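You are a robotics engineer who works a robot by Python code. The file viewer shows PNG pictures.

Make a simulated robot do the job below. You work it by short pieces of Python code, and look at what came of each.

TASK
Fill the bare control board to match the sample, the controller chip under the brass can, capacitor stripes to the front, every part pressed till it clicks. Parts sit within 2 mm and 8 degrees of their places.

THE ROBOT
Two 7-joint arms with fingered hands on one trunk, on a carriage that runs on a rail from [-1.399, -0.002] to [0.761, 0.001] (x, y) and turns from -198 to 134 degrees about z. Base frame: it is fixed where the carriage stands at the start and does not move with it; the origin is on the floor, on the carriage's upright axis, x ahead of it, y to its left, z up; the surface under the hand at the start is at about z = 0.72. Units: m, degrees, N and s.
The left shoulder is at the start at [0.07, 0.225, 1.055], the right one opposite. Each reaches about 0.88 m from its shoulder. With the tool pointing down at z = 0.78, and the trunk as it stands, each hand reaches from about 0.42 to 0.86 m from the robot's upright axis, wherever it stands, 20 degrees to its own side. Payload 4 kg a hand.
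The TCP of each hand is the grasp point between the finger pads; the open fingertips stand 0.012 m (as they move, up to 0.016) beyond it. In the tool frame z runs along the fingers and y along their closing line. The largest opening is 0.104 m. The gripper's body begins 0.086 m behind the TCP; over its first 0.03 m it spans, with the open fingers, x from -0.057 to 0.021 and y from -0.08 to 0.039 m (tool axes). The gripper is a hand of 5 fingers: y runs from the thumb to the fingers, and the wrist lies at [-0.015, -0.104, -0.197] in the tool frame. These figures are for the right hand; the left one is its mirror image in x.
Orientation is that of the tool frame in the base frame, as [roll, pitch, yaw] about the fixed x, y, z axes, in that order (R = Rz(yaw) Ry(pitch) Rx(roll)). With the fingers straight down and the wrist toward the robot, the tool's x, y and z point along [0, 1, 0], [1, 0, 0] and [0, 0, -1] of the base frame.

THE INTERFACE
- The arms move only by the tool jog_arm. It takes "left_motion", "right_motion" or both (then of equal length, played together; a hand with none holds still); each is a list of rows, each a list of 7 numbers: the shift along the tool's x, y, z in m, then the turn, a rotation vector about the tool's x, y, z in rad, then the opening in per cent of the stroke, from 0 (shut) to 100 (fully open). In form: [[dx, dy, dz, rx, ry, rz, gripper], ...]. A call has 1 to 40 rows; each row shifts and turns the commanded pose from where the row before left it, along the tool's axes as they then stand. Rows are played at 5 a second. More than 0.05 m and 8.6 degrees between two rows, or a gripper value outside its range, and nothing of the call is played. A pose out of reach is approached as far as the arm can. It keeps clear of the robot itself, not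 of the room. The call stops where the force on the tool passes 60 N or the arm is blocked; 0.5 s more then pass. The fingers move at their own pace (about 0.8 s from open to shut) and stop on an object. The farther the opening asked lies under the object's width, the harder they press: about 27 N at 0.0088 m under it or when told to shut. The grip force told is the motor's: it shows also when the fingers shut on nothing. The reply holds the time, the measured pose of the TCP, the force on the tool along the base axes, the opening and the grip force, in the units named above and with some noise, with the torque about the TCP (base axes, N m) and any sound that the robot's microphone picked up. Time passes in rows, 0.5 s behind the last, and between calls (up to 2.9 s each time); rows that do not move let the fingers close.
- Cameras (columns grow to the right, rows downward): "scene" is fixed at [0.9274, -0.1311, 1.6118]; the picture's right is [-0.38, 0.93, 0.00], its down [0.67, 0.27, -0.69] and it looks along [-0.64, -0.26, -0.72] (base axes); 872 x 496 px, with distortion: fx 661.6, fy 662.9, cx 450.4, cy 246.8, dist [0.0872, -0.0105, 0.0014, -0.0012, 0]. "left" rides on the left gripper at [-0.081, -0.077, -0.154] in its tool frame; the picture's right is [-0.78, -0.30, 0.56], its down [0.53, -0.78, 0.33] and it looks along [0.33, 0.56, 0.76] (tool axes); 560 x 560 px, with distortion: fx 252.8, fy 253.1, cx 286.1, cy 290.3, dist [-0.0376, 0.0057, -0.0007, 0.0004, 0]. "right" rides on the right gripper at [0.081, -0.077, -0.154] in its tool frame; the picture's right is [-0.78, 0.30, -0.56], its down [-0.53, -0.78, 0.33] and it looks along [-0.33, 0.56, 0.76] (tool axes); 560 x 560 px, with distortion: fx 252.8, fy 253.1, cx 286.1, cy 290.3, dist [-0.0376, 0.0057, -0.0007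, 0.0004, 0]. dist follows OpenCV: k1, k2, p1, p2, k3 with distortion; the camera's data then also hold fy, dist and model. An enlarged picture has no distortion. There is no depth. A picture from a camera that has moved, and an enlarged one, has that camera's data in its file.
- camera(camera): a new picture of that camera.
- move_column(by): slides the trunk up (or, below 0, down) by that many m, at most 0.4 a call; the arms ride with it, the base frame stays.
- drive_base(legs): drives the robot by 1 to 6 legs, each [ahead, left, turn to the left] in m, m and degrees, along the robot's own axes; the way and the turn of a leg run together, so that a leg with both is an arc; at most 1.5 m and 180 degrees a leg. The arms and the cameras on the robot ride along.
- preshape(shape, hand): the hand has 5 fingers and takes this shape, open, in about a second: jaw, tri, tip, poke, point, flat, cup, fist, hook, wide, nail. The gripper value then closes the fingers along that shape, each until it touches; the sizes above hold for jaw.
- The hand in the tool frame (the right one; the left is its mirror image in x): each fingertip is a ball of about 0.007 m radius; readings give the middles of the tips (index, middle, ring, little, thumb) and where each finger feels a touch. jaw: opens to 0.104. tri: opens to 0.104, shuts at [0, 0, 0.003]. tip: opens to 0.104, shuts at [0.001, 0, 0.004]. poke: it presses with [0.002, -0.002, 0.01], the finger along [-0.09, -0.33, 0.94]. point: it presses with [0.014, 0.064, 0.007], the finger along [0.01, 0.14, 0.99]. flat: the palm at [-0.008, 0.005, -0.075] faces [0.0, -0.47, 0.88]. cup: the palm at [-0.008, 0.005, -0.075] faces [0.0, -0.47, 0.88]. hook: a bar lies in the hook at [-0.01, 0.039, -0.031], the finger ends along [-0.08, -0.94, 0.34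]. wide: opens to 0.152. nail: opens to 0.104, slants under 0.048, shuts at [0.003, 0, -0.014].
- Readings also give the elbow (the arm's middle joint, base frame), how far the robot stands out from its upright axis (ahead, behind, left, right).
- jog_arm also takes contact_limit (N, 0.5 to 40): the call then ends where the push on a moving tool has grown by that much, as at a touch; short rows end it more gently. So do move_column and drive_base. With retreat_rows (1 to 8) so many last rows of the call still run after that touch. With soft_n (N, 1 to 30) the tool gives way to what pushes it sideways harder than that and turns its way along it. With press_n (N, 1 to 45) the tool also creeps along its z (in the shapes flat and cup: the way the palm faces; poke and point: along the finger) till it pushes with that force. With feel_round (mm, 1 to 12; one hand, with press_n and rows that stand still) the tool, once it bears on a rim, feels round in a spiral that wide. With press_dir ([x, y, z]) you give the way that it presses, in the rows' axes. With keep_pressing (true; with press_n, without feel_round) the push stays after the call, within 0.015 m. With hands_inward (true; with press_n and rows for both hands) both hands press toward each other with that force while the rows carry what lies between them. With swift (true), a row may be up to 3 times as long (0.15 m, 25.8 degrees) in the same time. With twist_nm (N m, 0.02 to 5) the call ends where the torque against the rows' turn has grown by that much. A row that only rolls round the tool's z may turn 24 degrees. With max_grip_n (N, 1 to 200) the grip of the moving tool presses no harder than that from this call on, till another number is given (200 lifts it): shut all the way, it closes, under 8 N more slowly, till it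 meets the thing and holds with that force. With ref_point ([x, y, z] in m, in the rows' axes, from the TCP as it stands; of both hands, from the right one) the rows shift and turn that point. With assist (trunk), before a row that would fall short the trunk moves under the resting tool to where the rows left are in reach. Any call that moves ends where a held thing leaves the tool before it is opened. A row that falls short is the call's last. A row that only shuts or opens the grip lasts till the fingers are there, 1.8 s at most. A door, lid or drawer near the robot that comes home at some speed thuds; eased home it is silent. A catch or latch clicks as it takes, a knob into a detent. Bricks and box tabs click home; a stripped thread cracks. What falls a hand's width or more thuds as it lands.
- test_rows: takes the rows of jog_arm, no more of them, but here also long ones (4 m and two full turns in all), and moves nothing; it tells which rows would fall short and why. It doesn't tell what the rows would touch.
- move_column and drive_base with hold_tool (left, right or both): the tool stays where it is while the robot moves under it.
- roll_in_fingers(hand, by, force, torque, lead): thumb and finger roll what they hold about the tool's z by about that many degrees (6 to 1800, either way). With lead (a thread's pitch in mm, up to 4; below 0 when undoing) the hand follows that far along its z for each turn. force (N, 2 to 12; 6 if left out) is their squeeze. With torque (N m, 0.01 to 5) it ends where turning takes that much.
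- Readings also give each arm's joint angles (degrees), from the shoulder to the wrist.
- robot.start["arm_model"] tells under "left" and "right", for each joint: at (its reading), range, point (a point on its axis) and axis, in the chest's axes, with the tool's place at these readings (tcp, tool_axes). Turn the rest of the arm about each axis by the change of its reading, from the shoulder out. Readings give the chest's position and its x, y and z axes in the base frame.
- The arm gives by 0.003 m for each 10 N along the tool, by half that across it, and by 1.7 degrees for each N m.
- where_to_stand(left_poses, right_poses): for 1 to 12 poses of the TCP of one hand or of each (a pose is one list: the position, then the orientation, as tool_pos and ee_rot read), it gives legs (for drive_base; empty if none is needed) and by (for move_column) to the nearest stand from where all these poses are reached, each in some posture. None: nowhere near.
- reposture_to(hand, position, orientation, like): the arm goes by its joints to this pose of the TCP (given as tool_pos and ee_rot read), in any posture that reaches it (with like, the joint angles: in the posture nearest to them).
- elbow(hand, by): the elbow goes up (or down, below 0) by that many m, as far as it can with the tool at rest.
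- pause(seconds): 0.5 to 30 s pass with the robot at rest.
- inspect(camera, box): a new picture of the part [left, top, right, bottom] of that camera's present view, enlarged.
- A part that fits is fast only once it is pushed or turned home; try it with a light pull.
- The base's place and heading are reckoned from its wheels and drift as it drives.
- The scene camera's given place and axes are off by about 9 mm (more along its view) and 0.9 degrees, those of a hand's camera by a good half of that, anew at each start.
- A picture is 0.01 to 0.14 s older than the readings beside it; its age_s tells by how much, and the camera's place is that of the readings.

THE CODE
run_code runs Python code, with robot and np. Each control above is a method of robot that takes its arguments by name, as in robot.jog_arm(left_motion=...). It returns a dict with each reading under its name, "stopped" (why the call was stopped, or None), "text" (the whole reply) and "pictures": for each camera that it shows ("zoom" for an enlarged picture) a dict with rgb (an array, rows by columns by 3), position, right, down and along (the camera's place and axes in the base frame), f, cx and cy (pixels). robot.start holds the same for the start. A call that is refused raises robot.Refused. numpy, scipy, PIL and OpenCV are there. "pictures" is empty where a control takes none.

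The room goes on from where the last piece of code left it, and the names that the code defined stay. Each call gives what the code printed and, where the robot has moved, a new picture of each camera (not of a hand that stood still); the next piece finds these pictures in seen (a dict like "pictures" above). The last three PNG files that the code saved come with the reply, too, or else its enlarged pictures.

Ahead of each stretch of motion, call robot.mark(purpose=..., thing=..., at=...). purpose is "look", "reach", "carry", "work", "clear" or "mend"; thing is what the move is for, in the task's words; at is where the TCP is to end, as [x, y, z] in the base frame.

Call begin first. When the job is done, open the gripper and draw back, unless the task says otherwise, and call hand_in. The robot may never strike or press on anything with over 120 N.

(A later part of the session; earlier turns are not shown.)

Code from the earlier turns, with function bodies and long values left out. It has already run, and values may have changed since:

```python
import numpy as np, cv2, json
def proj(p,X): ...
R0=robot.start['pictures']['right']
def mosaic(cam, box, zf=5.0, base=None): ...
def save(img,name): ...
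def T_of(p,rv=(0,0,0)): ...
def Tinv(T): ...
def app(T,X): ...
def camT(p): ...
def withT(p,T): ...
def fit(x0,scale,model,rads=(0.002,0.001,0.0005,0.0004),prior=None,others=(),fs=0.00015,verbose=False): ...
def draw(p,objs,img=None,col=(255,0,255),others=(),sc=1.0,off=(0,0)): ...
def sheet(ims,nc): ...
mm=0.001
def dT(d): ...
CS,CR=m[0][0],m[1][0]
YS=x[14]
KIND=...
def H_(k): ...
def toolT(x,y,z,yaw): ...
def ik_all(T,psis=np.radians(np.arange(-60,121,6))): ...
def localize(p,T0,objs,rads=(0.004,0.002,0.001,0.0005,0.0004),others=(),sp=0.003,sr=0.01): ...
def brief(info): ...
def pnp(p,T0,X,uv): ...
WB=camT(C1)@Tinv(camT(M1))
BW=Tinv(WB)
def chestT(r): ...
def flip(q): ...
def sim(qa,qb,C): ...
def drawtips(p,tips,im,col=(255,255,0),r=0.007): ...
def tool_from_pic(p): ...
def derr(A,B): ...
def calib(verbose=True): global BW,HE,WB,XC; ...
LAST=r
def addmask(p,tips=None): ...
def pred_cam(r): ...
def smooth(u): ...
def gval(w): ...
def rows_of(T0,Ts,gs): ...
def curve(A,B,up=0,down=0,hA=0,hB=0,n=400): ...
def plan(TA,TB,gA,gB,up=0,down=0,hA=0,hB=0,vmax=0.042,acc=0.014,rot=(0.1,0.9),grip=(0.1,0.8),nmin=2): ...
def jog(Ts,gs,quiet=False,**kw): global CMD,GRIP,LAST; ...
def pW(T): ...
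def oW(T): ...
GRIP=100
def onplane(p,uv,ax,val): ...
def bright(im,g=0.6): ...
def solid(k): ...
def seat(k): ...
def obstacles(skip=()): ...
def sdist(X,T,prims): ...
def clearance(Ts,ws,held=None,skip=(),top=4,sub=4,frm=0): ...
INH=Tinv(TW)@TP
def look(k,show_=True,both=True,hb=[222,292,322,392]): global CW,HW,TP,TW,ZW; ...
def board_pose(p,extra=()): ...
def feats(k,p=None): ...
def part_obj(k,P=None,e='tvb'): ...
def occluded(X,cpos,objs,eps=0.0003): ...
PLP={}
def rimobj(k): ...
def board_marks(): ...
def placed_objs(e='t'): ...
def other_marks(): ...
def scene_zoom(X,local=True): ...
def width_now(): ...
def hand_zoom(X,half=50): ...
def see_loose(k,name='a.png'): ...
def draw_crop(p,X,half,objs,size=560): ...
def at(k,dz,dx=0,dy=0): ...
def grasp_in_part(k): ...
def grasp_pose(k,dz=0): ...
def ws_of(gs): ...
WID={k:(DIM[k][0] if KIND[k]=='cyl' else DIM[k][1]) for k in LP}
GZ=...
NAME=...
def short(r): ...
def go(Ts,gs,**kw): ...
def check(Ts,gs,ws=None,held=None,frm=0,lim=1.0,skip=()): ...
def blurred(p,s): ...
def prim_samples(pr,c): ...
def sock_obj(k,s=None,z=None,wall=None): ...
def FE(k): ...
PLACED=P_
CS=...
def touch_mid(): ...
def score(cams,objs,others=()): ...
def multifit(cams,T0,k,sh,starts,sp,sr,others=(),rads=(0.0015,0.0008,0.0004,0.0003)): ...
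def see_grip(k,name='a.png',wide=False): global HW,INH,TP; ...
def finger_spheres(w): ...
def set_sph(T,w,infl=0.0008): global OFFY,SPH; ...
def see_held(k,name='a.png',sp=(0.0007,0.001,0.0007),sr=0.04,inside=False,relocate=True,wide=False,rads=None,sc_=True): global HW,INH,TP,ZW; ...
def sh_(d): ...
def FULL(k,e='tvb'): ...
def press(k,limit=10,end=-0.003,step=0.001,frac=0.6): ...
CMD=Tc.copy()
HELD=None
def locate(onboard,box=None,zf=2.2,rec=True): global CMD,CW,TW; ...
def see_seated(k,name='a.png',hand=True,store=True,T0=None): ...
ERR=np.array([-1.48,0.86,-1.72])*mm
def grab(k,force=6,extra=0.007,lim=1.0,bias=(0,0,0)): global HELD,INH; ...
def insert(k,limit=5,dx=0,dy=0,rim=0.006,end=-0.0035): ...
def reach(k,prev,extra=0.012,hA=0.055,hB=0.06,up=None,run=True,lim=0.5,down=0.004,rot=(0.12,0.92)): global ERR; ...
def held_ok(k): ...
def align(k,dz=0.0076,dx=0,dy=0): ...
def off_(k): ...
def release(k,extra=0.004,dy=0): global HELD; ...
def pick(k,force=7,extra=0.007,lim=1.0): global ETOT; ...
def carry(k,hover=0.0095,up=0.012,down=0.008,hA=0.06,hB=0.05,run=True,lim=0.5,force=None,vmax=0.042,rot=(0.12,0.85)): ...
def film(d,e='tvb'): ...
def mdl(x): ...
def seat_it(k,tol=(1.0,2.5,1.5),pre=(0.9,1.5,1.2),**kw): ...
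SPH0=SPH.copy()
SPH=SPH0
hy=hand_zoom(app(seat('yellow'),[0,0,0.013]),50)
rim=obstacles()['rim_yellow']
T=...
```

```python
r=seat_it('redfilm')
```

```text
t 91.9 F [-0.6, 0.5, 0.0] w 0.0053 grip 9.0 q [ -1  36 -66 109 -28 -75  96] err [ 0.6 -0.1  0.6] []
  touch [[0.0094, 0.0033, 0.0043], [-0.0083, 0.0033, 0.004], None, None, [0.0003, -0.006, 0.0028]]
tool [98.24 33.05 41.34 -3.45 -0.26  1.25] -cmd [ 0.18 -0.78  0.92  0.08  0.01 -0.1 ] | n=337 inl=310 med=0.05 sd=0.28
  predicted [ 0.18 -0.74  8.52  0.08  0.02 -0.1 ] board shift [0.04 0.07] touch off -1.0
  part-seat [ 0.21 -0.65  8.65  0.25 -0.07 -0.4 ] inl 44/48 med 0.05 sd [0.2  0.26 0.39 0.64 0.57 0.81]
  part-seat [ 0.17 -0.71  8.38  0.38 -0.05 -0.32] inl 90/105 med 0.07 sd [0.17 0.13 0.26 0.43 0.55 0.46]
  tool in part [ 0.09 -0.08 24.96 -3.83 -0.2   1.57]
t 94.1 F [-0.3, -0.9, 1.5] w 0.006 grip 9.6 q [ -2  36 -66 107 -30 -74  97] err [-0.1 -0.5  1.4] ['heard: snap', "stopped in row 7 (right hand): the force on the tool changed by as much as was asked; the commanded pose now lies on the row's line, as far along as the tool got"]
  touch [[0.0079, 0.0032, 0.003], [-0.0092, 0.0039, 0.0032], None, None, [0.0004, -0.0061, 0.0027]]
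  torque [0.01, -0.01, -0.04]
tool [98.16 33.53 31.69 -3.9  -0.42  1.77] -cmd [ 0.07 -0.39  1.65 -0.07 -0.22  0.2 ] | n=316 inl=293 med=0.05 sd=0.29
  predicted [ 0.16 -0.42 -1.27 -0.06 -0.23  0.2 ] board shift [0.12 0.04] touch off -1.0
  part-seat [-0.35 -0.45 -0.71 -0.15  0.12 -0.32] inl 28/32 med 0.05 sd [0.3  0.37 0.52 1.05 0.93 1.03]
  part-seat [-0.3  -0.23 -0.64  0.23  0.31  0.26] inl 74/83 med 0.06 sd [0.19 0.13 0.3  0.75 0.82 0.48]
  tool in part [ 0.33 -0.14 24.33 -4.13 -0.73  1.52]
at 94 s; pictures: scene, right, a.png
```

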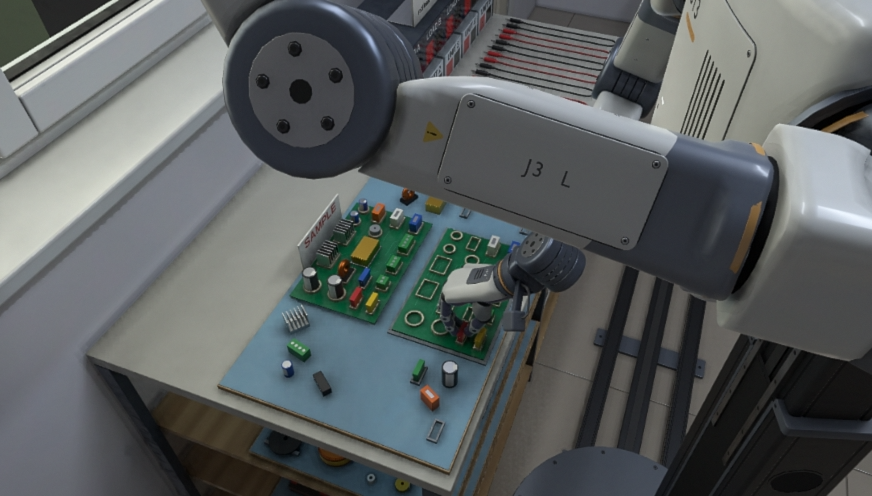

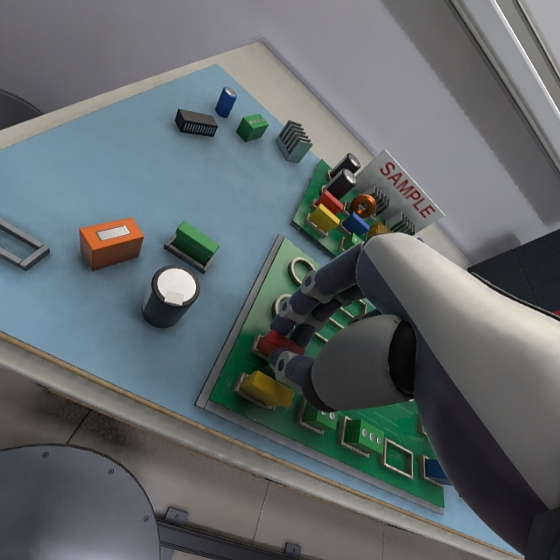

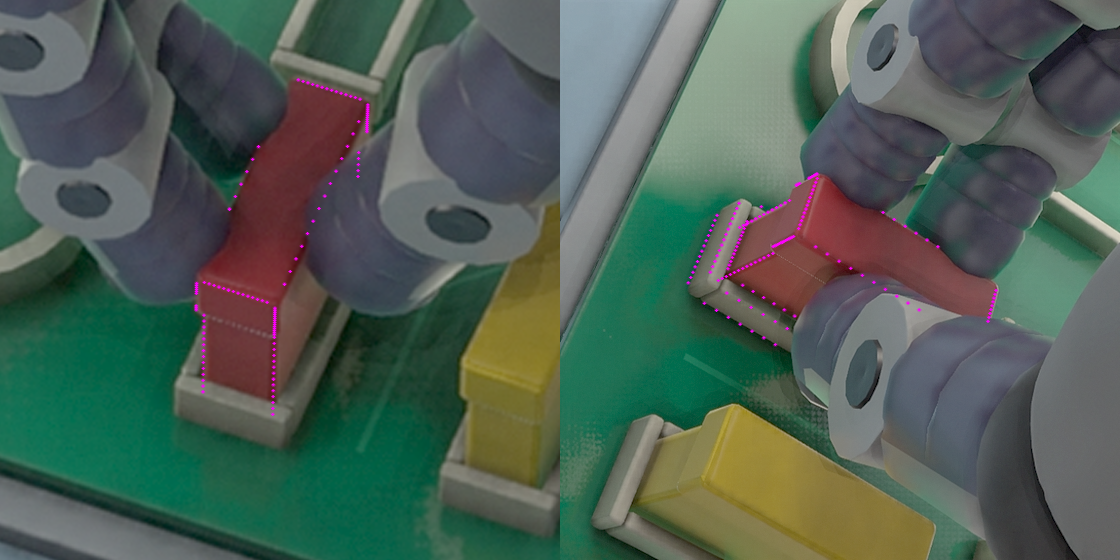

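```python
print(clearance([WB@CMD],[0.0115],top=2))
release('redfilm',extra=0.003)
reach('bluefilm','redfilm',hA=0.07,hB=0.07,run=False)
CHs=chestT(LAST)
print(np.round(ik_all(Tinv(CHs)@grasp_pose('bluefilm'),np.radians(np.arange(-15,121,15)))))
print(np.round(ik_all(Tinv(CHs)@CMD,np.radians(np.arange(-15,121,15)))))
```

```text
[(1.2, 'yellow', 'thumb', 0.0), (8.7, 'rim_redfilm', 'index', 0.0)]
t 95.5 F [0.2, 0.8, -0.7] w 0.014 grip 0.0 q [ -2  36 -66 107 -30 -74  97] err [ 0.  -0.1 -0.7] []
  opened to 14.6
rows 17 clear [(0.7, 'yellow', 'thumb', 0.0), (9.0, 'rim_redfilm', 'thumb', 0.0), (10.1, 'bluefilm', 'index', 17.0), (10.4, 'rim_yellow', 'thumb', 0.0)] 
  after lift [(10.1, 'bluefilm', 'index', 15.0), (15.4, 'redfilm', 'thumb', 0.0)]
NOT RUN
[[  -6.   20.   54.   66.   53.  -90. -109.  -15.]
 [ -13.   25.   44.   66.   65.  -83. -105.    0.]
 [ -18.   31.   33.   66.   77.  -75. -102.   15.]
 [ -23.   38.   23.   66.   89.  -67. -101.   30.]
 [ -26.   46.   13.   66.  102.  -59. -102.   45.]
 [ -28.   54.    1.   66.  116.  -51. -105.   60.]
 [ -26.   62.  -13.   66.  133.  -44. -112.   75.]
 [ -19.   69.  -32.   66.  153.  -39. -122.   90.]
 [  -0.   74.  -63.   66.  176.  -37. -135.  105.]
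 [  29.   75. -104.   66. -161.  -38. -148.  120.]]
[[ -35.  -13.   -6.  107.  -35.  -36.   32.  -15.]
 [ -33.   -1.  -15.  107.  -39.  -43.   48.    0.]
 [ -29.   10.  -24.  107.  -39.  -51.   61.   15.]
 [ -23.   20.  -35.  107.  -38.  -59.   73.   30.]
 [ -14.   29.  -48.  107.  -35.  -66.   84.   45.]
 [  -3.   35.  -64.  107.  -30.  -73.   95.   60.]
 [  11.   39.  -82.  107.  -24.  -78.  107.   75.]
 [  26.   39. -101.  107.  -18.  -83.  118.   90.]
 [  40.   35. -118.  107.  -11.  -86.  131.  105.]
 [  51.   28. -133.  107.   -3.  -87.  143.  120.]]
at 95 s; pictures: scene, right
```

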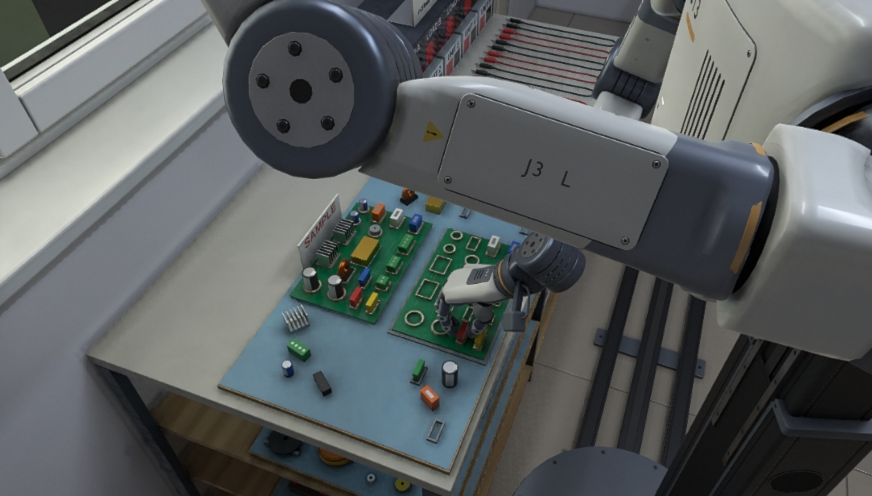

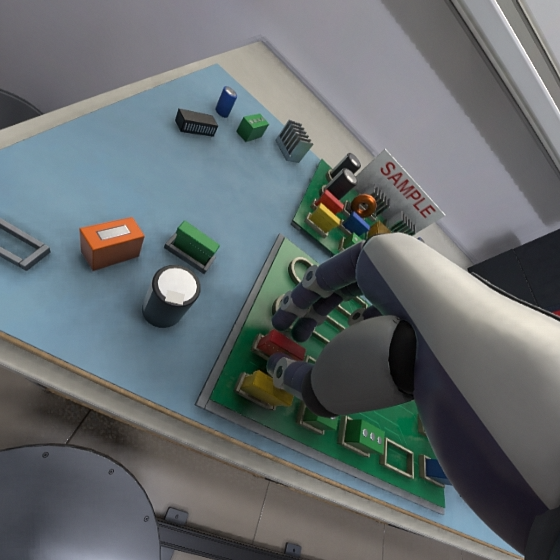

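```python
def wristpath(Ts,psi):
    Q=np.array([ik_all(Tinv(CHs)@T,np.radians([psi]))[0,:7] for T in Ts]);d=np.abs((np.diff(Q,axis=0)+180)%360-180).max(0)
    return 'min|q6| %.0f  max step %s'%(np.abs(Q[:,5]).min(),np.round(d).astype(int))
for rot in((0.12,0.92),(0.08,0.6),(0.08,0.45)):
    for h_ in(0.07,0.12):
        Ts,gs=plan(CMD,grasp_pose('bluefilm',0.016),GRIP,20,up=0.011,down=0.004,hA=h_,hB=h_,rot=rot)
        print(rot,h_,len(Ts),[wristpath(Ts,p) for p in(30,60)])
```

```text
(0.12, 0.92) 0.07 16 ['min|q6| 38  max step [ 5  3 10  9 22  8 24]', 'min|q6| 24  max step [10  4 14  9 32 12 37]']
(0.12, 0.92) 0.12 16 ['min|q6| 43  max step [ 6  3 12 10 21  7 23]', 'min|q6| 28  max step [12  5 16 10 30 12 34]']
(0.08, 0.6) 0.07 23 ['min|q6| 40  max step [ 4  2  7  5 18  6 21]', 'min|q6| 27  max step [ 7  4 10  5 23 10 27]']
(0.08, 0.6) 0.12 23 ['min|q6| 45  max step [ 4  2  8  6 17  5 20]', 'min|q6| 31  max step [ 8  4 12  6 21 10 25]']
(0.08, 0.45) 0.07 31 ['min|q6| 41  max step [ 3  1  6  4 16  6 19]', 'min|q6| 30  max step [ 5  3  8  4 18  8 22]']
(0.08, 0.45) 0.12 31 ['min|q6| 46  max step [ 3  1  7  5 15  5 18]', 'min|q6| 34  max step [ 6  3  9  5 17  8 20]']
at 95 s; pictures: none, as the robot has not moved
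```

```python
def reach(k,prev,extra=0.012,hA=0.055,hB=0.06,up=None,run=True,lim=0.5,down=0.004,rot=(0.12,0.92),vmax=0.042):
    global ERR
    dz=H_(k)-GZ[k]*mm+0.012 if k!='toroid' else 0.028
    up=(H_(prev) if prev!='toroid' else 0.039)-GZ[prev]*mm+0.008 if up is None else up
    Ts,gs=plan(CMD,grasp_pose(k,dz+0.001),GRIP,gval(WID[k]*mm+extra),up=up,down=down,hA=hA,hB=hB,rot=rot,grip=(0.25,0.7),vmax=vmax)
    Ts.append(grasp_pose(k,dz));gs.append(gs[-1])
    ok=check(Ts,gs,skip=(prev,),lim=lim);c=clearance([WB@T for T in Ts[1:]],ws_of(gs[1:]),top=2);print('  after lift',c)
    if ok and run:
        robot.mark(purpose='reach',thing=NAME[k],at=[float(v) for v in grasp_pose(k)[:3,3]]);go(Ts,gs)
        c0=CMD.copy();see_loose(k);ERR=CMD[:3,3]-c0[:3,3];see_seated(prev,name='b.png',hand=False)
    else: print('NOT RUN')
reach('bluefilm','redfilm',hA=0.09,hB=0.09,vmax=0.034,rot=(0.1,0.85))
```

```text
rows 17 clear [(0.7, 'yellow', 'thumb', 0.0), (9.0, 'rim_redfilm', 'thumb', 0.0), (10.1, 'bluefilm', 'index', 17.0), (10.4, 'rim_yellow', 'thumb', 0.0)] 
  after lift [(10.1, 'bluefilm', 'index', 15.0), (20.9, 'redfilm', 'thumb', 0.0)]
t 100.5 F [0.6, -0.9, -0.9] w 0.0202 grip 0.1 q [-31  63  -8  70 -48  43  72] err [ 0.7  0.3 -0.9] []
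tool [-276.79  -46.57   39.97    0.14   -0.18   66.71] -cmd [ 0.38  0.54  0.13  0.14 -0.18 -0.26] | n=1199 inl=942 med=0.11 sd=0.10
bluefilm [-277.33  -47.27   -0.11   67.83] moved [-0.16 -0.16  0.    0.85] inl 55/55
  seated redfilm [-0.85  0.17  0.93  0.81  1.47 -0.29] inl 55/60 med 0.05 sd [0.62 0.23 0.88 0.66 1.1  0.36] board [0.14 0.08]
at 100 s; pictures: scene, right, a.png, b.png
```

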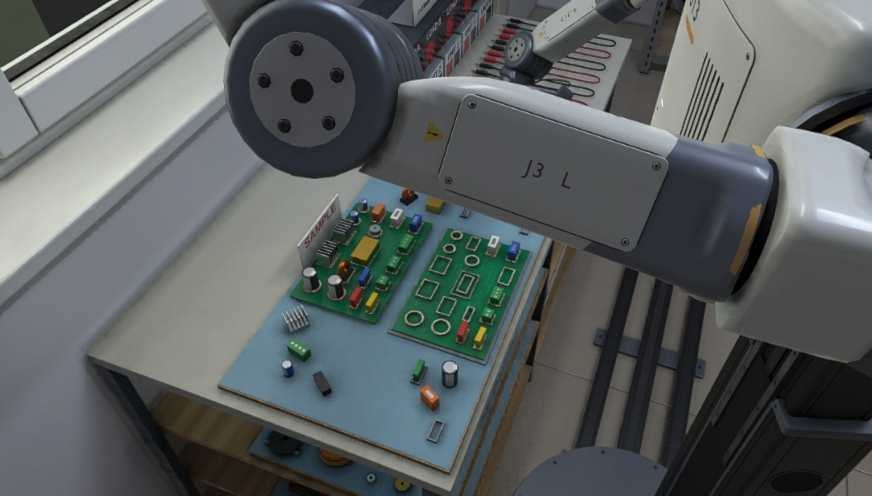

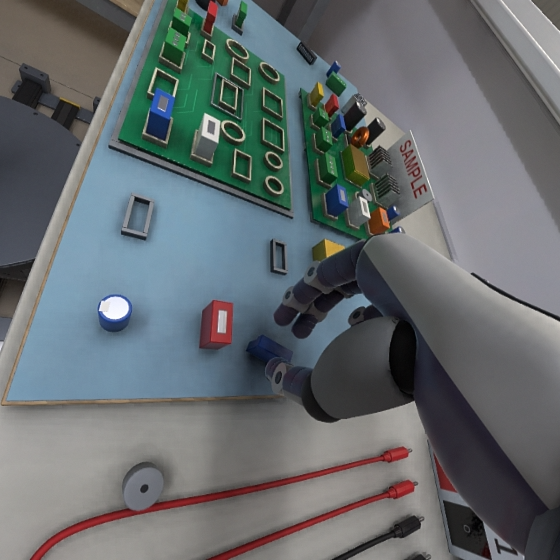

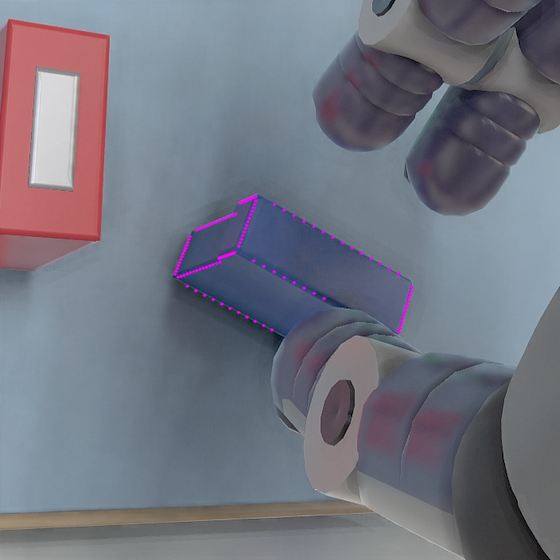

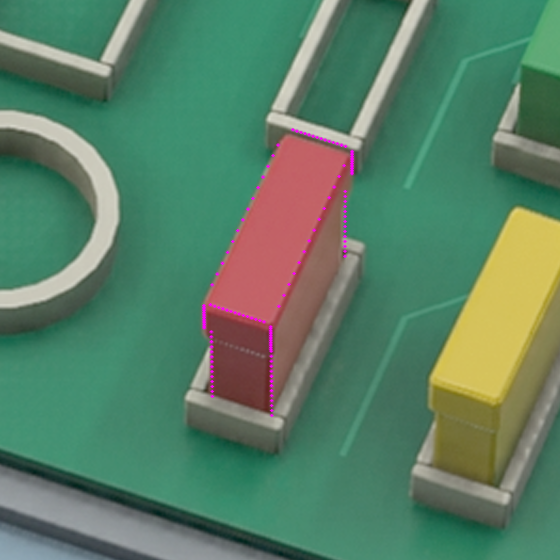

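```python
def survey(keys=None,hand=True,box=None,zf=4.0,name='a.png',store=True):
    """stereo poses of placed parts relative to the board"""
    global SPH
    keys=keys or [k for k in PLACED if not(k=='chip' and 'can' in PLACED)];O=obstacles();occ=[O[j] for j in PLACED]
    Ms=withT(mosaic('scene',[385,215,535,365],5.5),camT(CS))
    x,info=fit(np.zeros(6),[1e-3]*6,lambda x:[(withT(Ms,Tinv(dT(x))@camT(CS)),board_marks())],rads=(0.001,0.0005,0.0004),others=occ,prior=lambda x:np.r_[x[:2]/0.002,x[2]/0.0002,x[3:5]/0.002,x[5]/0.02])
    print('board in W',np.round(x[:3]*1000,2),np.round(np.degrees(x[3:]),2),'inl %d/%d'%(info['inl'],info['n']));cams=[withT(Ms,Tinv(dT(x))@camT(CS))]
    if hand:
        if box is None:
            u=proj(withT(R0,camT(CW)),[(a,b,c) for a in(-.125,.125) for b in(-.08,.08) for c in(0.008,0.04)]);box=list(np.clip(np.r_[u.min(0),u.max(0)],0,560))
        Mh=addmask(mosaic('right',box,zf));c,x,info=localize(Mh,camT(CW),board_marks(),rads=(0.001,0.0006,0.0004),others=occ,sp=0.001,sr=0.002);cams.append(c);print('hand view inl %d/%d'%(info['inl'],info['n']))
    ims=[];out={}
    for k in keys:
        oth=[O[j] for j in PLACED if j!=k]+([O['rim_'+k]] if KIND[k]!='cyl' else []);sh=FULL(k,'tv')
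        sc,T,info=multifit(cams,seat(k),k,sh,[(0,0,0,0,0,0)],(0.0008,0.0008,0.001),0.04,oth,rads=(0.001,0.0006,0.0004))
        print('%-10s'%k,oW(Tinv(seat(k))@T),'inl %d/%d'%(info['inl'],info['nvis']),'sd z %.2f'%(info['sd'][2]*1000));out[k]=T
        if store and info['sd'][2]<0.0004:PLP[k]=T
    objs=[(out[k],FULL(k,'tv')) for k in keys]
    for c,n in zip(cams,(name,'b.png')): save(draw(c,objs,bright(c['rgb'],0.8),others=occ[:0]),n)
    return cams
_see_seated=see_seated
def see_seated(k,name='a.png',hand=True,store=True):
    zs=scene_zoom(seat(k)[:3,3]+[0,0,0.015]);O=obstacles();oth=[O[j] for j in PLACED if j!=k]+([O['rim_'+k]] if KIND[k]!='cyl' else []);sh=FULL(k,'tv')
    G=T_of((0,0,0.003));pose=lambda x:seat(k)@G@dT(x)@Tinv(G)
    x,info=fit(np.zeros(6),[1e-3]*6,lambda x:[(zs,[(pose(x),sh)])],rads=(0.001,0.0006,0.0004,0.0003),prior=lambda x:np.r_[x[:2]/0.00025,x[2]/0.0008,x[3:5]/0.008,x[5]/0.05],others=oth);T=pose(x)
    print('  seated',k,oW(Tinv(seat(k))@T),'inl %d/%d med %.2f'%(info['inl'],info['nvis'],info['med']),'board',zs['shift'])
    if store:PLP[k]=T
    save(draw_crop(zs,T[:3,3]+[0,0,H_(k)/2],0.035,[(T,sh)]),name);return T
cams=survey()
```

```text
board in W [0.08 0.21 0.02] [-0.01 -0.   -0.11] inl 823/843
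hand view inl 810/817
white      [ 0.03  0.15  0.21  0.38 -0.1   0.79] inl 108/112 sd z 0.08
bluerelay  [ 0.07  0.01  0.36 -0.1  -0.08  0.43] inl 96/106 sd z 0.08
t2         [ 0.16  0.51  0.1   1.59 -0.38  0.44] inl 92/104 sd z 0.08
t3         [ 0.44  0.26  0.05  0.72 -0.75 -0.02] inl 108/127 sd z 0.07
yellow     [-0.6   0.21  0.02  0.92  0.97 -1.92] inl 63/112 sd z 0.55
redfilm    [ 0.1   0.11  0.19  0.63 -0.89  0.23] inl 92/116 sd z 0.12
at 100 s; pictures: a.png, b.png
```

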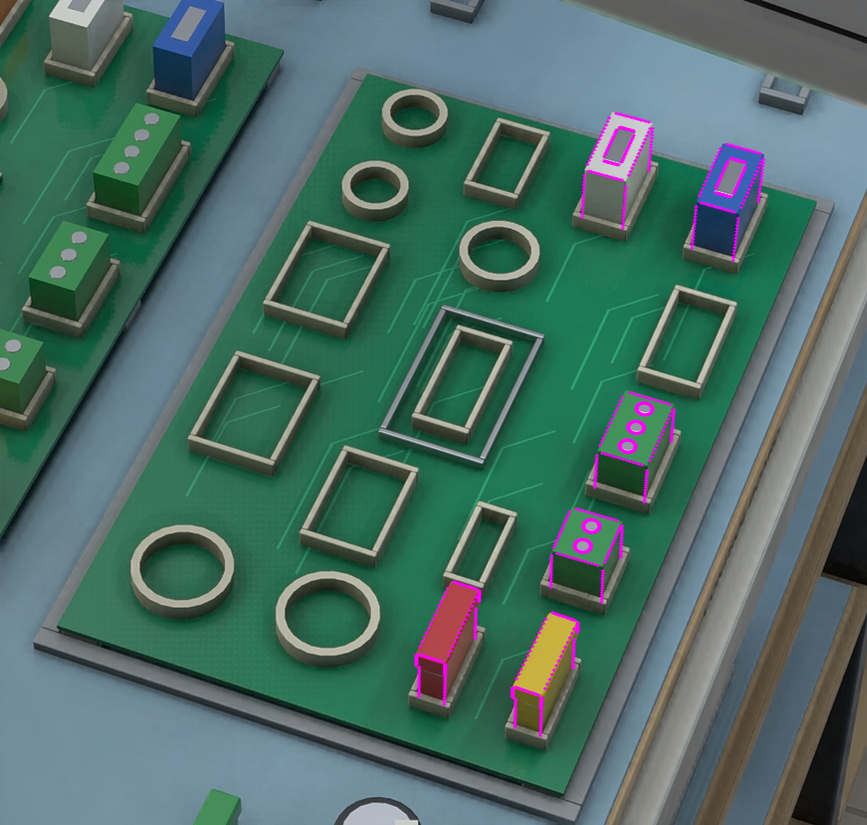

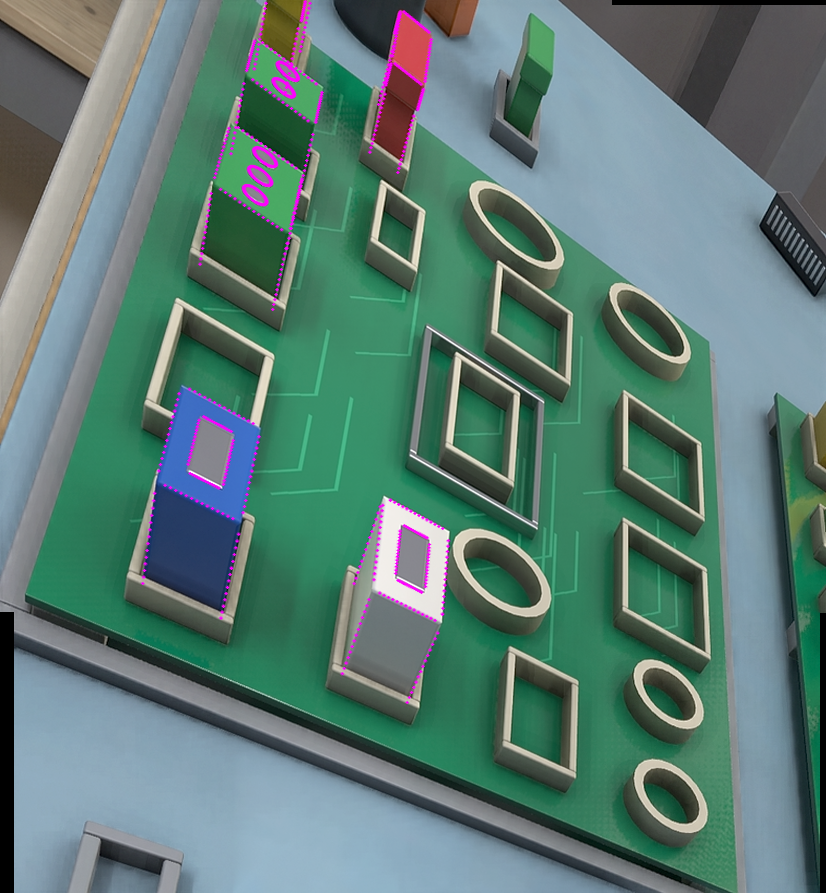

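```python
def preroll(k,target):
    global INH
    d=pW(Tinv(INH))[3]-target;G=T_of((0,0,GZ[k]*mm));INH=INH@G@T_of((0,0,0),(np.radians(d),0,0))@Tinv(G);print('  tool in part',pW(Tinv(INH)))
if pick('bluefilm',extra=0.006):
    preroll('bluefilm',-3.3)
    if carry('bluefilm',hA=0.11,hB=0.09,force=9,up=0.02,down=0.018,vmax=0.034,rot=(0.15,0.88)):
        print(clearance([WB@at('bluefilm',0)],[0.009],top=2))
```

```text
rows 4 clear [(14.7, 'mat', 'index', 4.0), (25.2, 'redrelay', 'thumb', 2.5), (26.7, 'table', 'index', 4.0), (52.6, 'can', 'middle', 4.0)] 
t 102.1 F [0.5, 0.4, -0.1] w 0.0121 grip 3.7 q [-27  61 -10  66 -50  45  69] err [ 1.3  0.9 -0.7] []
  touch [[0.0091, 0.007, 0.0034], [-0.0078, 0.0045, 0.0031], None, None, [0.0006, -0.0036, 0.0023]]
tool [-277.01  -46.55   25.21   -0.02    0.01   67.95] -cmd [ 0.41  0.56 -0.02 -0.02  0.01  0.12] | n=1087 inl=838 med=0.10 sd=0.09
  part moved [ 0.21  0.4   0.25  4.12  0.48 -4.32] inl 40/43 med 0.02 tool in part [ 0.4   1.42 25.03 -4.16 -0.14  4.47]
  tool in part [ 0.4   1.37 25.05 -3.3  -0.21  4.47]
rows 17 clear [(3.3, 'rim_bluefilm', 'part', 17.0), (9.0, 't2', 'thumb', 17.0), (9.2, 'mat', 'part', 1.0), (9.3, 'board', 'part', 17.0)] 
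t 107.0 F [-0.1, 0.4, 0.1] w 0.0077 grip 8.6 q [-14  39 -51 112 149  64 -92] err [ 0.7  1.1 -0.2] []
  touch [[0.0095, 0.0062, 0.0028], [-0.0086, 0.0063, 0.0038], None, None, [-0.0003, -0.0031, 0.0018]]
tool [54.99 30.36 42.71 -3.49 -0.01  4.66] -cmd [-0.12 -0.01  0.37 -0.19  0.2   0.19] | n=549 inl=515 med=0.06 sd=0.21
  predicted [ 0.52  0.9   9.67 -0.2   0.18  0.19] board shift [0.02 0.16] touch off 0.4
  part-seat [ 0.7   1.38  9.68  0.6   0.25 -0.47] inl 42/48 med 0.05 sd [0.26 0.38 0.58 0.81 0.65 0.85]
  part-seat [ 0.75  1.42  9.6   2.55 -0.49  0.11] inl 89/99 med 0.06 sd [0.23 0.15 0.27 0.58 0.72 0.53]
  tool in part [ 0.46  2.06 25.04 -6.    0.68  4.52]
[(4.1, 't2', 'thumb', 0.0), (9.4, 'rim_bluefilm', 'thumb', 0.0)]
at 107 s; pictures: scene, right, b.png, a.png
```

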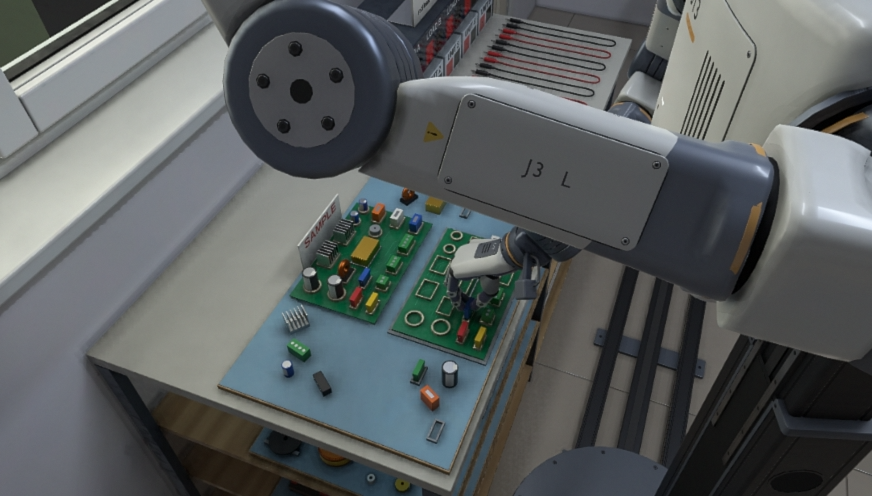

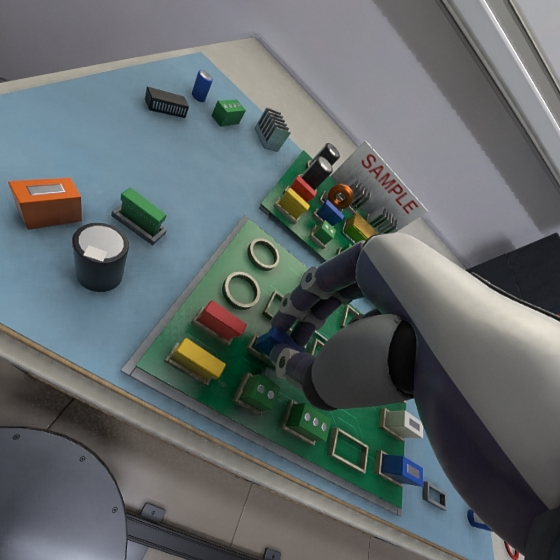

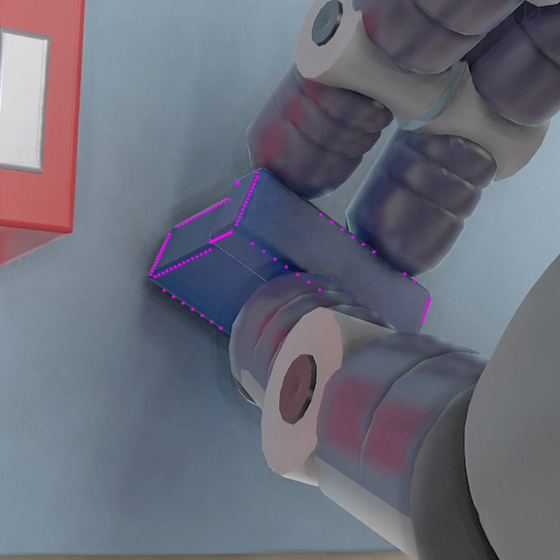

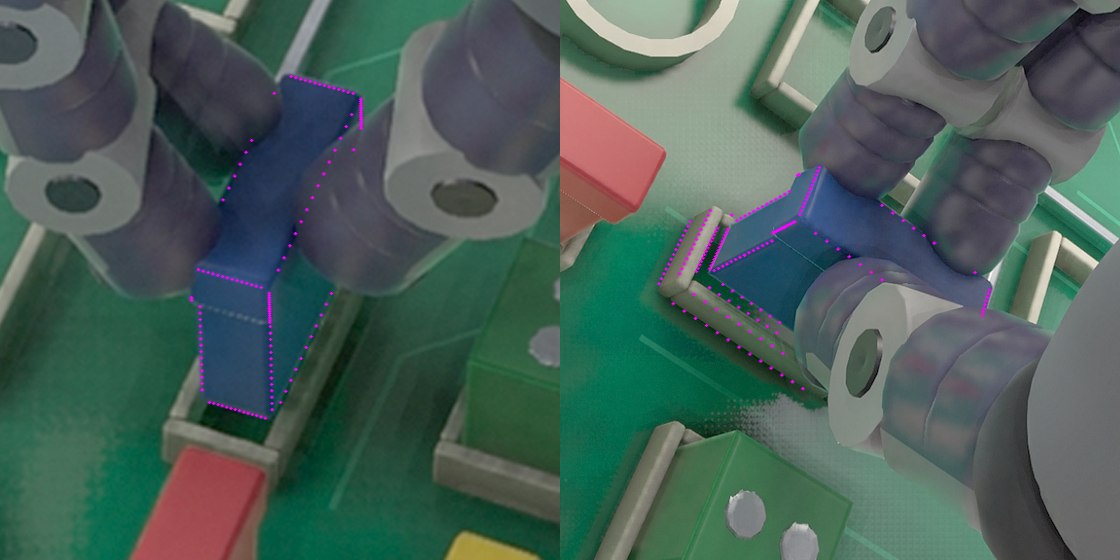

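```python
r=seat_it('bluefilm')
```

```text
t 107.7 F [0.2, 0.0, -0.3] w 0.0077 grip 8.5 q [-15  39 -51 111 145  65 -91] err [0.3 1.3 0.5] []
  touch [[0.0095, 0.0082, 0.0023], [-0.0081, 0.0056, 0.0031], None, None, [-0.0003, -0.0036, 0.0036]]
tool [54.51 30.3  40.74 -5.69  0.55  4.57] -cmd [ 0.05  0.24  0.1   0.31 -0.13  0.05] | n=552 inl=518 med=0.07 sd=0.21
  predicted [ 0.09  0.38  7.7   0.31 -0.1   0.05] board shift [0.   0.14] touch off -0.0
  part-seat [ 0.17  0.75  7.8   0.85 -0.5   0.24] inl 42/44 med 0.07 sd [0.21 0.28 0.38 0.69 0.62 0.77]
  part-seat [ 0.14  0.81  7.64  1.25 -0.3  -0.09] inl 91/99 med 0.06 sd [0.19 0.13 0.23 0.51 0.61 0.48]
  tool in part [ 0.5   2.04 25.07 -6.92  0.95  4.65]
t 109.2 F [0.9, 1.1, 4.4] w 0.0078 grip 9.3 q [-15  38 -51 109 142  64 -89] err [ 0.1 -0.5  2.3] ['heard: snap']
  touch [[0.0087, 0.0073, 0.0031], [-0.0081, 0.0054, 0.0026], None, None, [0.0001, -0.003, 0.003]]
  torque [-0.02, 0.02, 0.02]
tool [54.53 29.52 32.64 -7.15  0.82  4.61] -cmd [ 0.03 -0.52  1.44 -0.23 -0.13 -0.04] | n=536 inl=504 med=0.07 sd=0.19
  predicted [ 0.09 -0.62 -0.41 -0.22 -0.16 -0.03] board shift [0.05 0.06] touch off 0.1
  part-seat [-0.42 -0.53  0.09  0.08  0.29 -0.96] inl 30/30 med 0.06 sd [0.3  0.4  0.5  1.1  0.95 1.  ]
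  part-seat [-0.16 -0.5   0.14 -0.41  0.01  0.55] inl 65/80 med 0.07 sd [0.2  0.14 0.3  0.83 0.83 0.55]
  tool in part [ 0.7   1.83 24.51 -6.74  0.77  4.07]
at 109 s; pictures: scene, right, a.png
```

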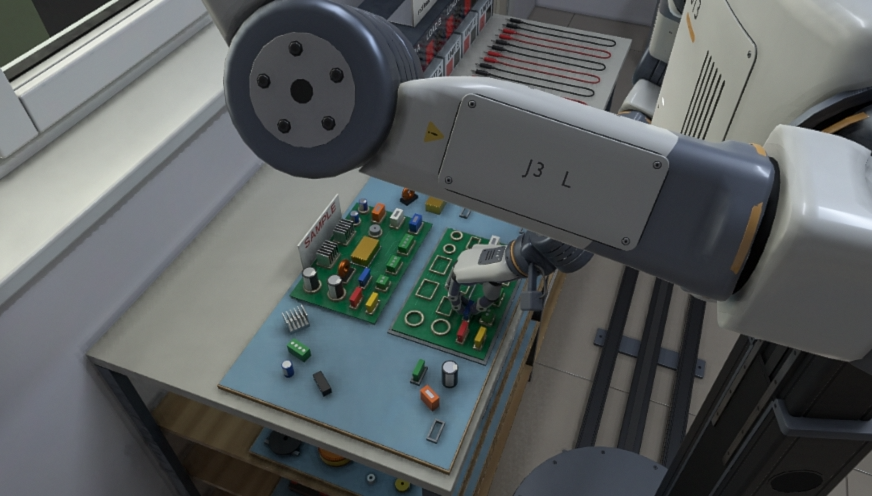

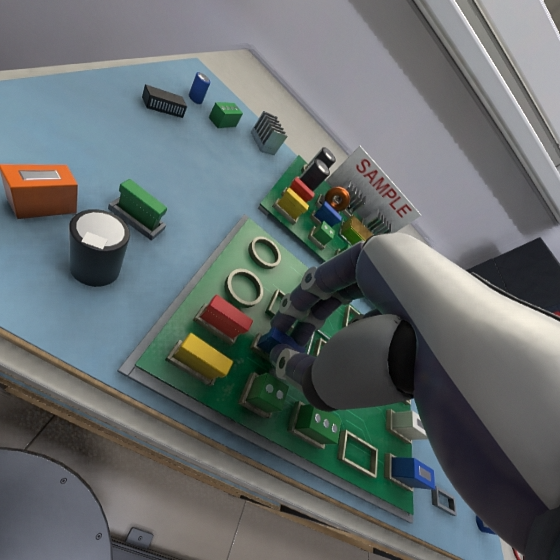

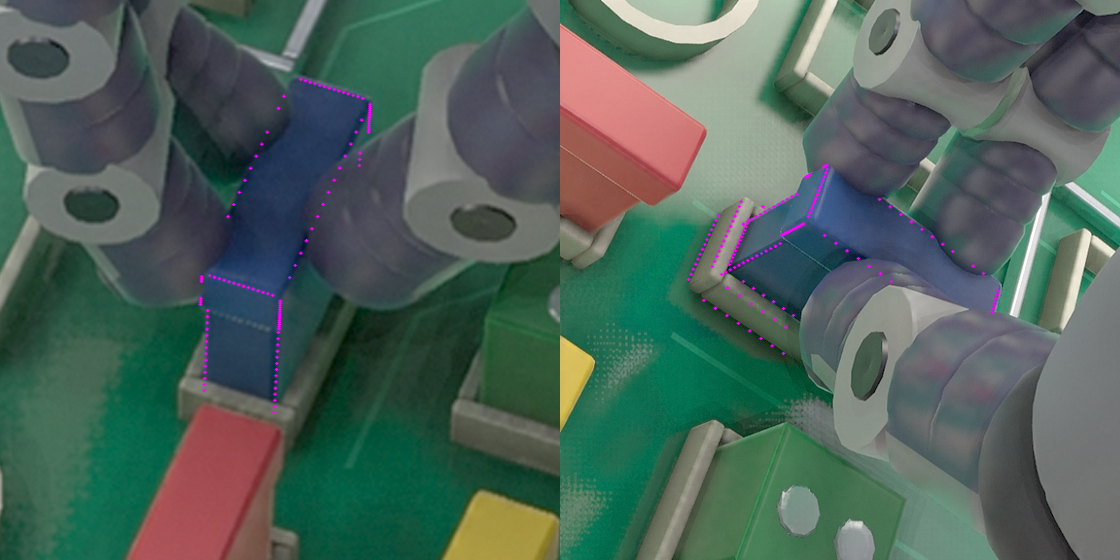

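```python
def release(k,extra=0.004,center=True):
    global HELD,CMD
    robot.mark(purpose='clear',thing=NAME[k],at=[float(v) for v in CMD[:3,3]])
    off=touch_mid();fz=max(LAST['right_ft_force'][2],0);dz=fz*0.0003 if fz>1.5 else 0
    sh=CMD[:3,1]*off*(1 if center and abs(off)>0.0008 else 0);rest=off-sh@CMD[:3,1]
    w=WID[k]*mm+extra+2*abs(rest);c0=CMD.copy()
    r=go([T_of(sh+[0,0,dz])@CMD],[gval(w)]);CMD=T_of(sh)@c0;PLACED.append(k);HELD=None;print('  opened to',round(w*1000,1),'shift',np.round(sh*1000,1))
release('bluefilm',extra=0.004)
GZ['chip']=11.6
reach('chip','bluefilm',hA=0.09,hB=0.09,run=False,up=0.014)
CHs=chestT(LAST);print(np.round(ik_all(Tinv(CHs)@grasp_pose('chip'),np.radians(np.arange(-15,121,15)))))
```

```text
t 109.9 F [0.1, 1.6, 0.0] w 0.0121 grip 0.0 q [-15  38 -51 109 143  64 -89] err [-0.3  1.  -2.6] []
  touch [None, None, None, None, [0.0006, -0.0057, 0.003]]
  opened to 13.0 shift [ 0.1 -1.7  0.2]
rows 14 clear [(2.5, 't2', 'thumb', 0.0), (9.1, 'rim_bluefilm', 'thumb', 0.0), (10.0, 'rim_t2', 'thumb', 0.0), (10.1, 'chip', 'index', 14.0)] right hand would fall short: row 6, 7, 8, 9, 10, 11 (row 6: joint 5 at its end (1 is at the shoulder); short by 0.022 m and 5.0 degrees; another posture of the arm reaches the last pose; with assist the robot looks for a place from which the rows are in reach)
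right fingertips at the last pose, as now bent (base frame): [[0.502, -0.515, 0.758], [0.491, -0.529, 0.758], [0.469, -0.532, 0.828], [0.46, -0.541, 0.833], [0.477, -0.507, 0.76]]
  after lift [(10.1, 'chip', 'index', 12.0), (17.3, 'bluefilm', 'thumb', 0.0)]
NOT RUN
[[   8.  -15.    6.   72.   10.  -50.  -47.  -15.]
 [   8.   -7.   -7.   72.   15.  -48.  -35.    0.]
 [  10.    2.  -19.   72.   19.  -46.  -23.   15.]
 [  14.    9.  -32.   72.   22.  -43.  -11.   30.]
 [  19.   16.  -45.   72.   25.  -39.    1.   45.]
 [  26.   21.  -60.   72.   26.  -35.   15.   60.]
 [  35.   24.  -76.   72.   25.  -31.   30.   75.]
 [  44.   25.  -92.   72.   23.  -28.   46.   90.]
 [  53.   24. -108.   72.   17.  -25.   66.  105.]
 [  62.   20. -123.   72.    9.  -22.   88.  120.]]
at 110 s; pictures: scene, right
```

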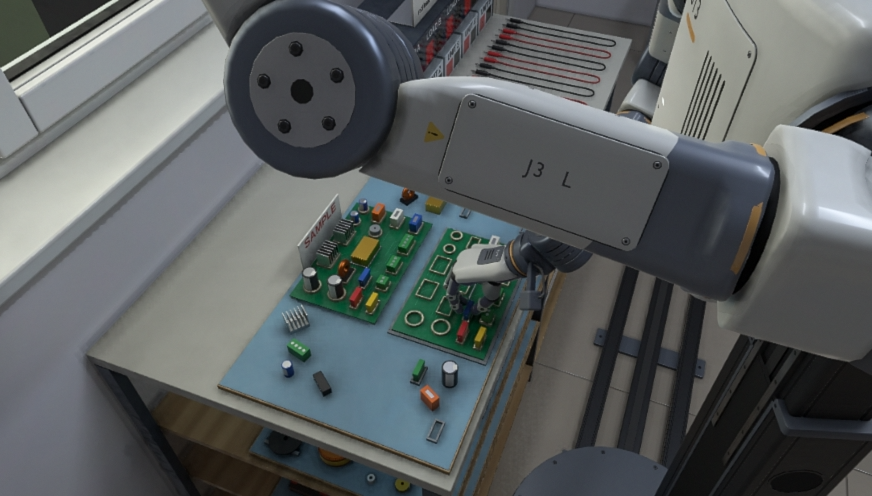

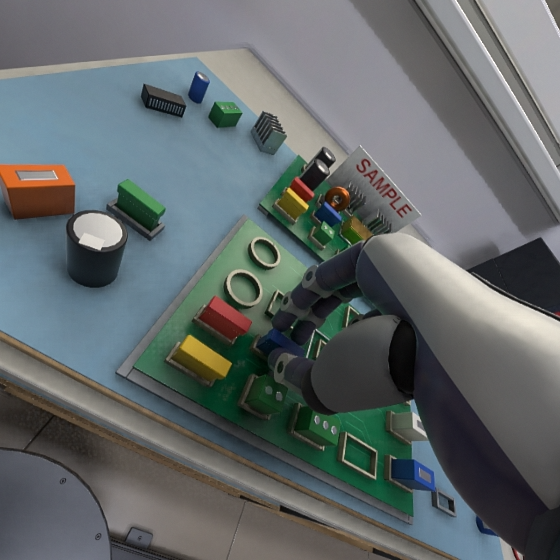

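```python
locate(True);print(LAST['right_fingertips'])
def seq_rows(stops,n_total=40):
    Ts=[];P=CMD
    for T,h_ in stops:
        a,_=plan(P,T,0,0,up=0.012,down=0.004,hA=h_,hB=h_,vmax=0.06,acc=0.03);Ts+=a;P=T
    return Ts
bT=BW@T_of((0,0,0.01))@seat('toroid')@grasp_in_part('toroid')
Ts=seq_rows([(grasp_pose('toroid',0.01),0.07),(bT,0.07),(grasp_pose('chip',0.015),0.07)]);print(len(Ts))
print(robot.test_rows(right_motion=rows_of(CMD,Ts,[20]*len(Ts)))['text'])
print(np.round(ik_all(Tinv(CHs)@grasp_pose('toroid'),np.radians(np.arange(15,121,15)))))
Ta=BW@toolT(0.075,0.0,0.13,8);Tb=grasp_pose('chip',0.11)
qa=ik_all(Tinv(CHs)@Ta,np.radians([48]))[0,:7];qa[4]+=180;qa[5]*=-1;qa[6]-=180
qb=ik_all(Tinv(CHs)@Tb,np.radians([45]))[0,:7];print(qa,qb);print(sim(qa,qb,CHs))
```

```text
tool [54.31 28.2  32.47 -7.05  0.85  4.59] -cmd [-0.36  0.34 -0.38  0.1   0.03 -0.02] | n=542 inl=508 med=0.06 sd=0.19
[[0.0085, 0.0133, 0.0037], [-0.0085, 0.0122, 0.003], [-0.025, -0.0047, -0.0657], [-0.0362, -0.0062, -0.0713], [0.0005, -0.0121, 0.0026]]
30
right hand would fall short: row 4, 5, 6, 7, 8, 9, 10, 11, 12, 13, 14, 15, 21, 22, 23, 24, 25, 26, 27, 28, 29, 30 (row 4: joint 5 at its end (1 is at the shoulder); short by 0.008 m and 1.0 degrees; another posture of the arm reaches the last pose; with assist the robot looks for a place from which the rows are in reach)
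right fingertips at the last pose, as now bent (base frame): [[0.502, -0.515, 0.759], [0.491, -0.529, 0.759], [0.469, -0.532, 0.829], [0.46, -0.541, 0.834], [0.478, -0.507, 0.761]]
[[ -10.   22.   11.   85.    2.  -48.   38.   15.]
 [ -11.   32.   -0.   85.    3.  -47.   52.   30.]
 [ -10.   42.  -12.   85.    4.  -47.   66.   45.]
 [  -5.   51.  -27.   85.    5.  -46.   81.   60.]
 [   5.   59.  -47.   85.    6.  -45.   95.   75.]
 [  23.   64.  -74.   85.    6.  -44.  110.   90.]
 [  45.   64. -105.   85.    6.  -43.  125.  105.]
 [  63.   59. -132.   85.    5.  -42.  141.  120.]]
[ -13.6583   37.3625  -38.6682  126.6136  165.0602   73.7608 -114.5557] [ 20.2308  20.788  -42.2243  92.5383  24.7203 -57.2661   6.6323]
[[ 0.31 -0.38  0.86  0.    0.01 -0.02 -0.16  1.07]
 [ 0.36 -0.46  0.92  0.06 24.99 -0.   -0.17  1.06]
 [ 0.42 -0.5   0.98  0.12 45.21  0.01 -0.19  1.06]
 [ 0.48 -0.5   1.02  0.16 57.54  0.03 -0.2   1.05]
 [ 0.53 -0.48  1.03  0.18 59.63  0.05 -0.22  1.05]
 [ 0.56 -0.45  1.    0.17 51.74  0.07 -0.24  1.04]
 [ 0.56 -0.45  0.95  0.13 36.79  0.08 -0.26  1.04]
 [ 0.54 -0.47  0.89  0.07 18.47  0.1  -0.28  1.05]
 [ 0.49 -0.51  0.86  0.    0.01  0.12 -0.29  1.05]]
at 110 s; pictures: scene, 430_zoom.png, 431_zoom.png, 432_zoom.png
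```

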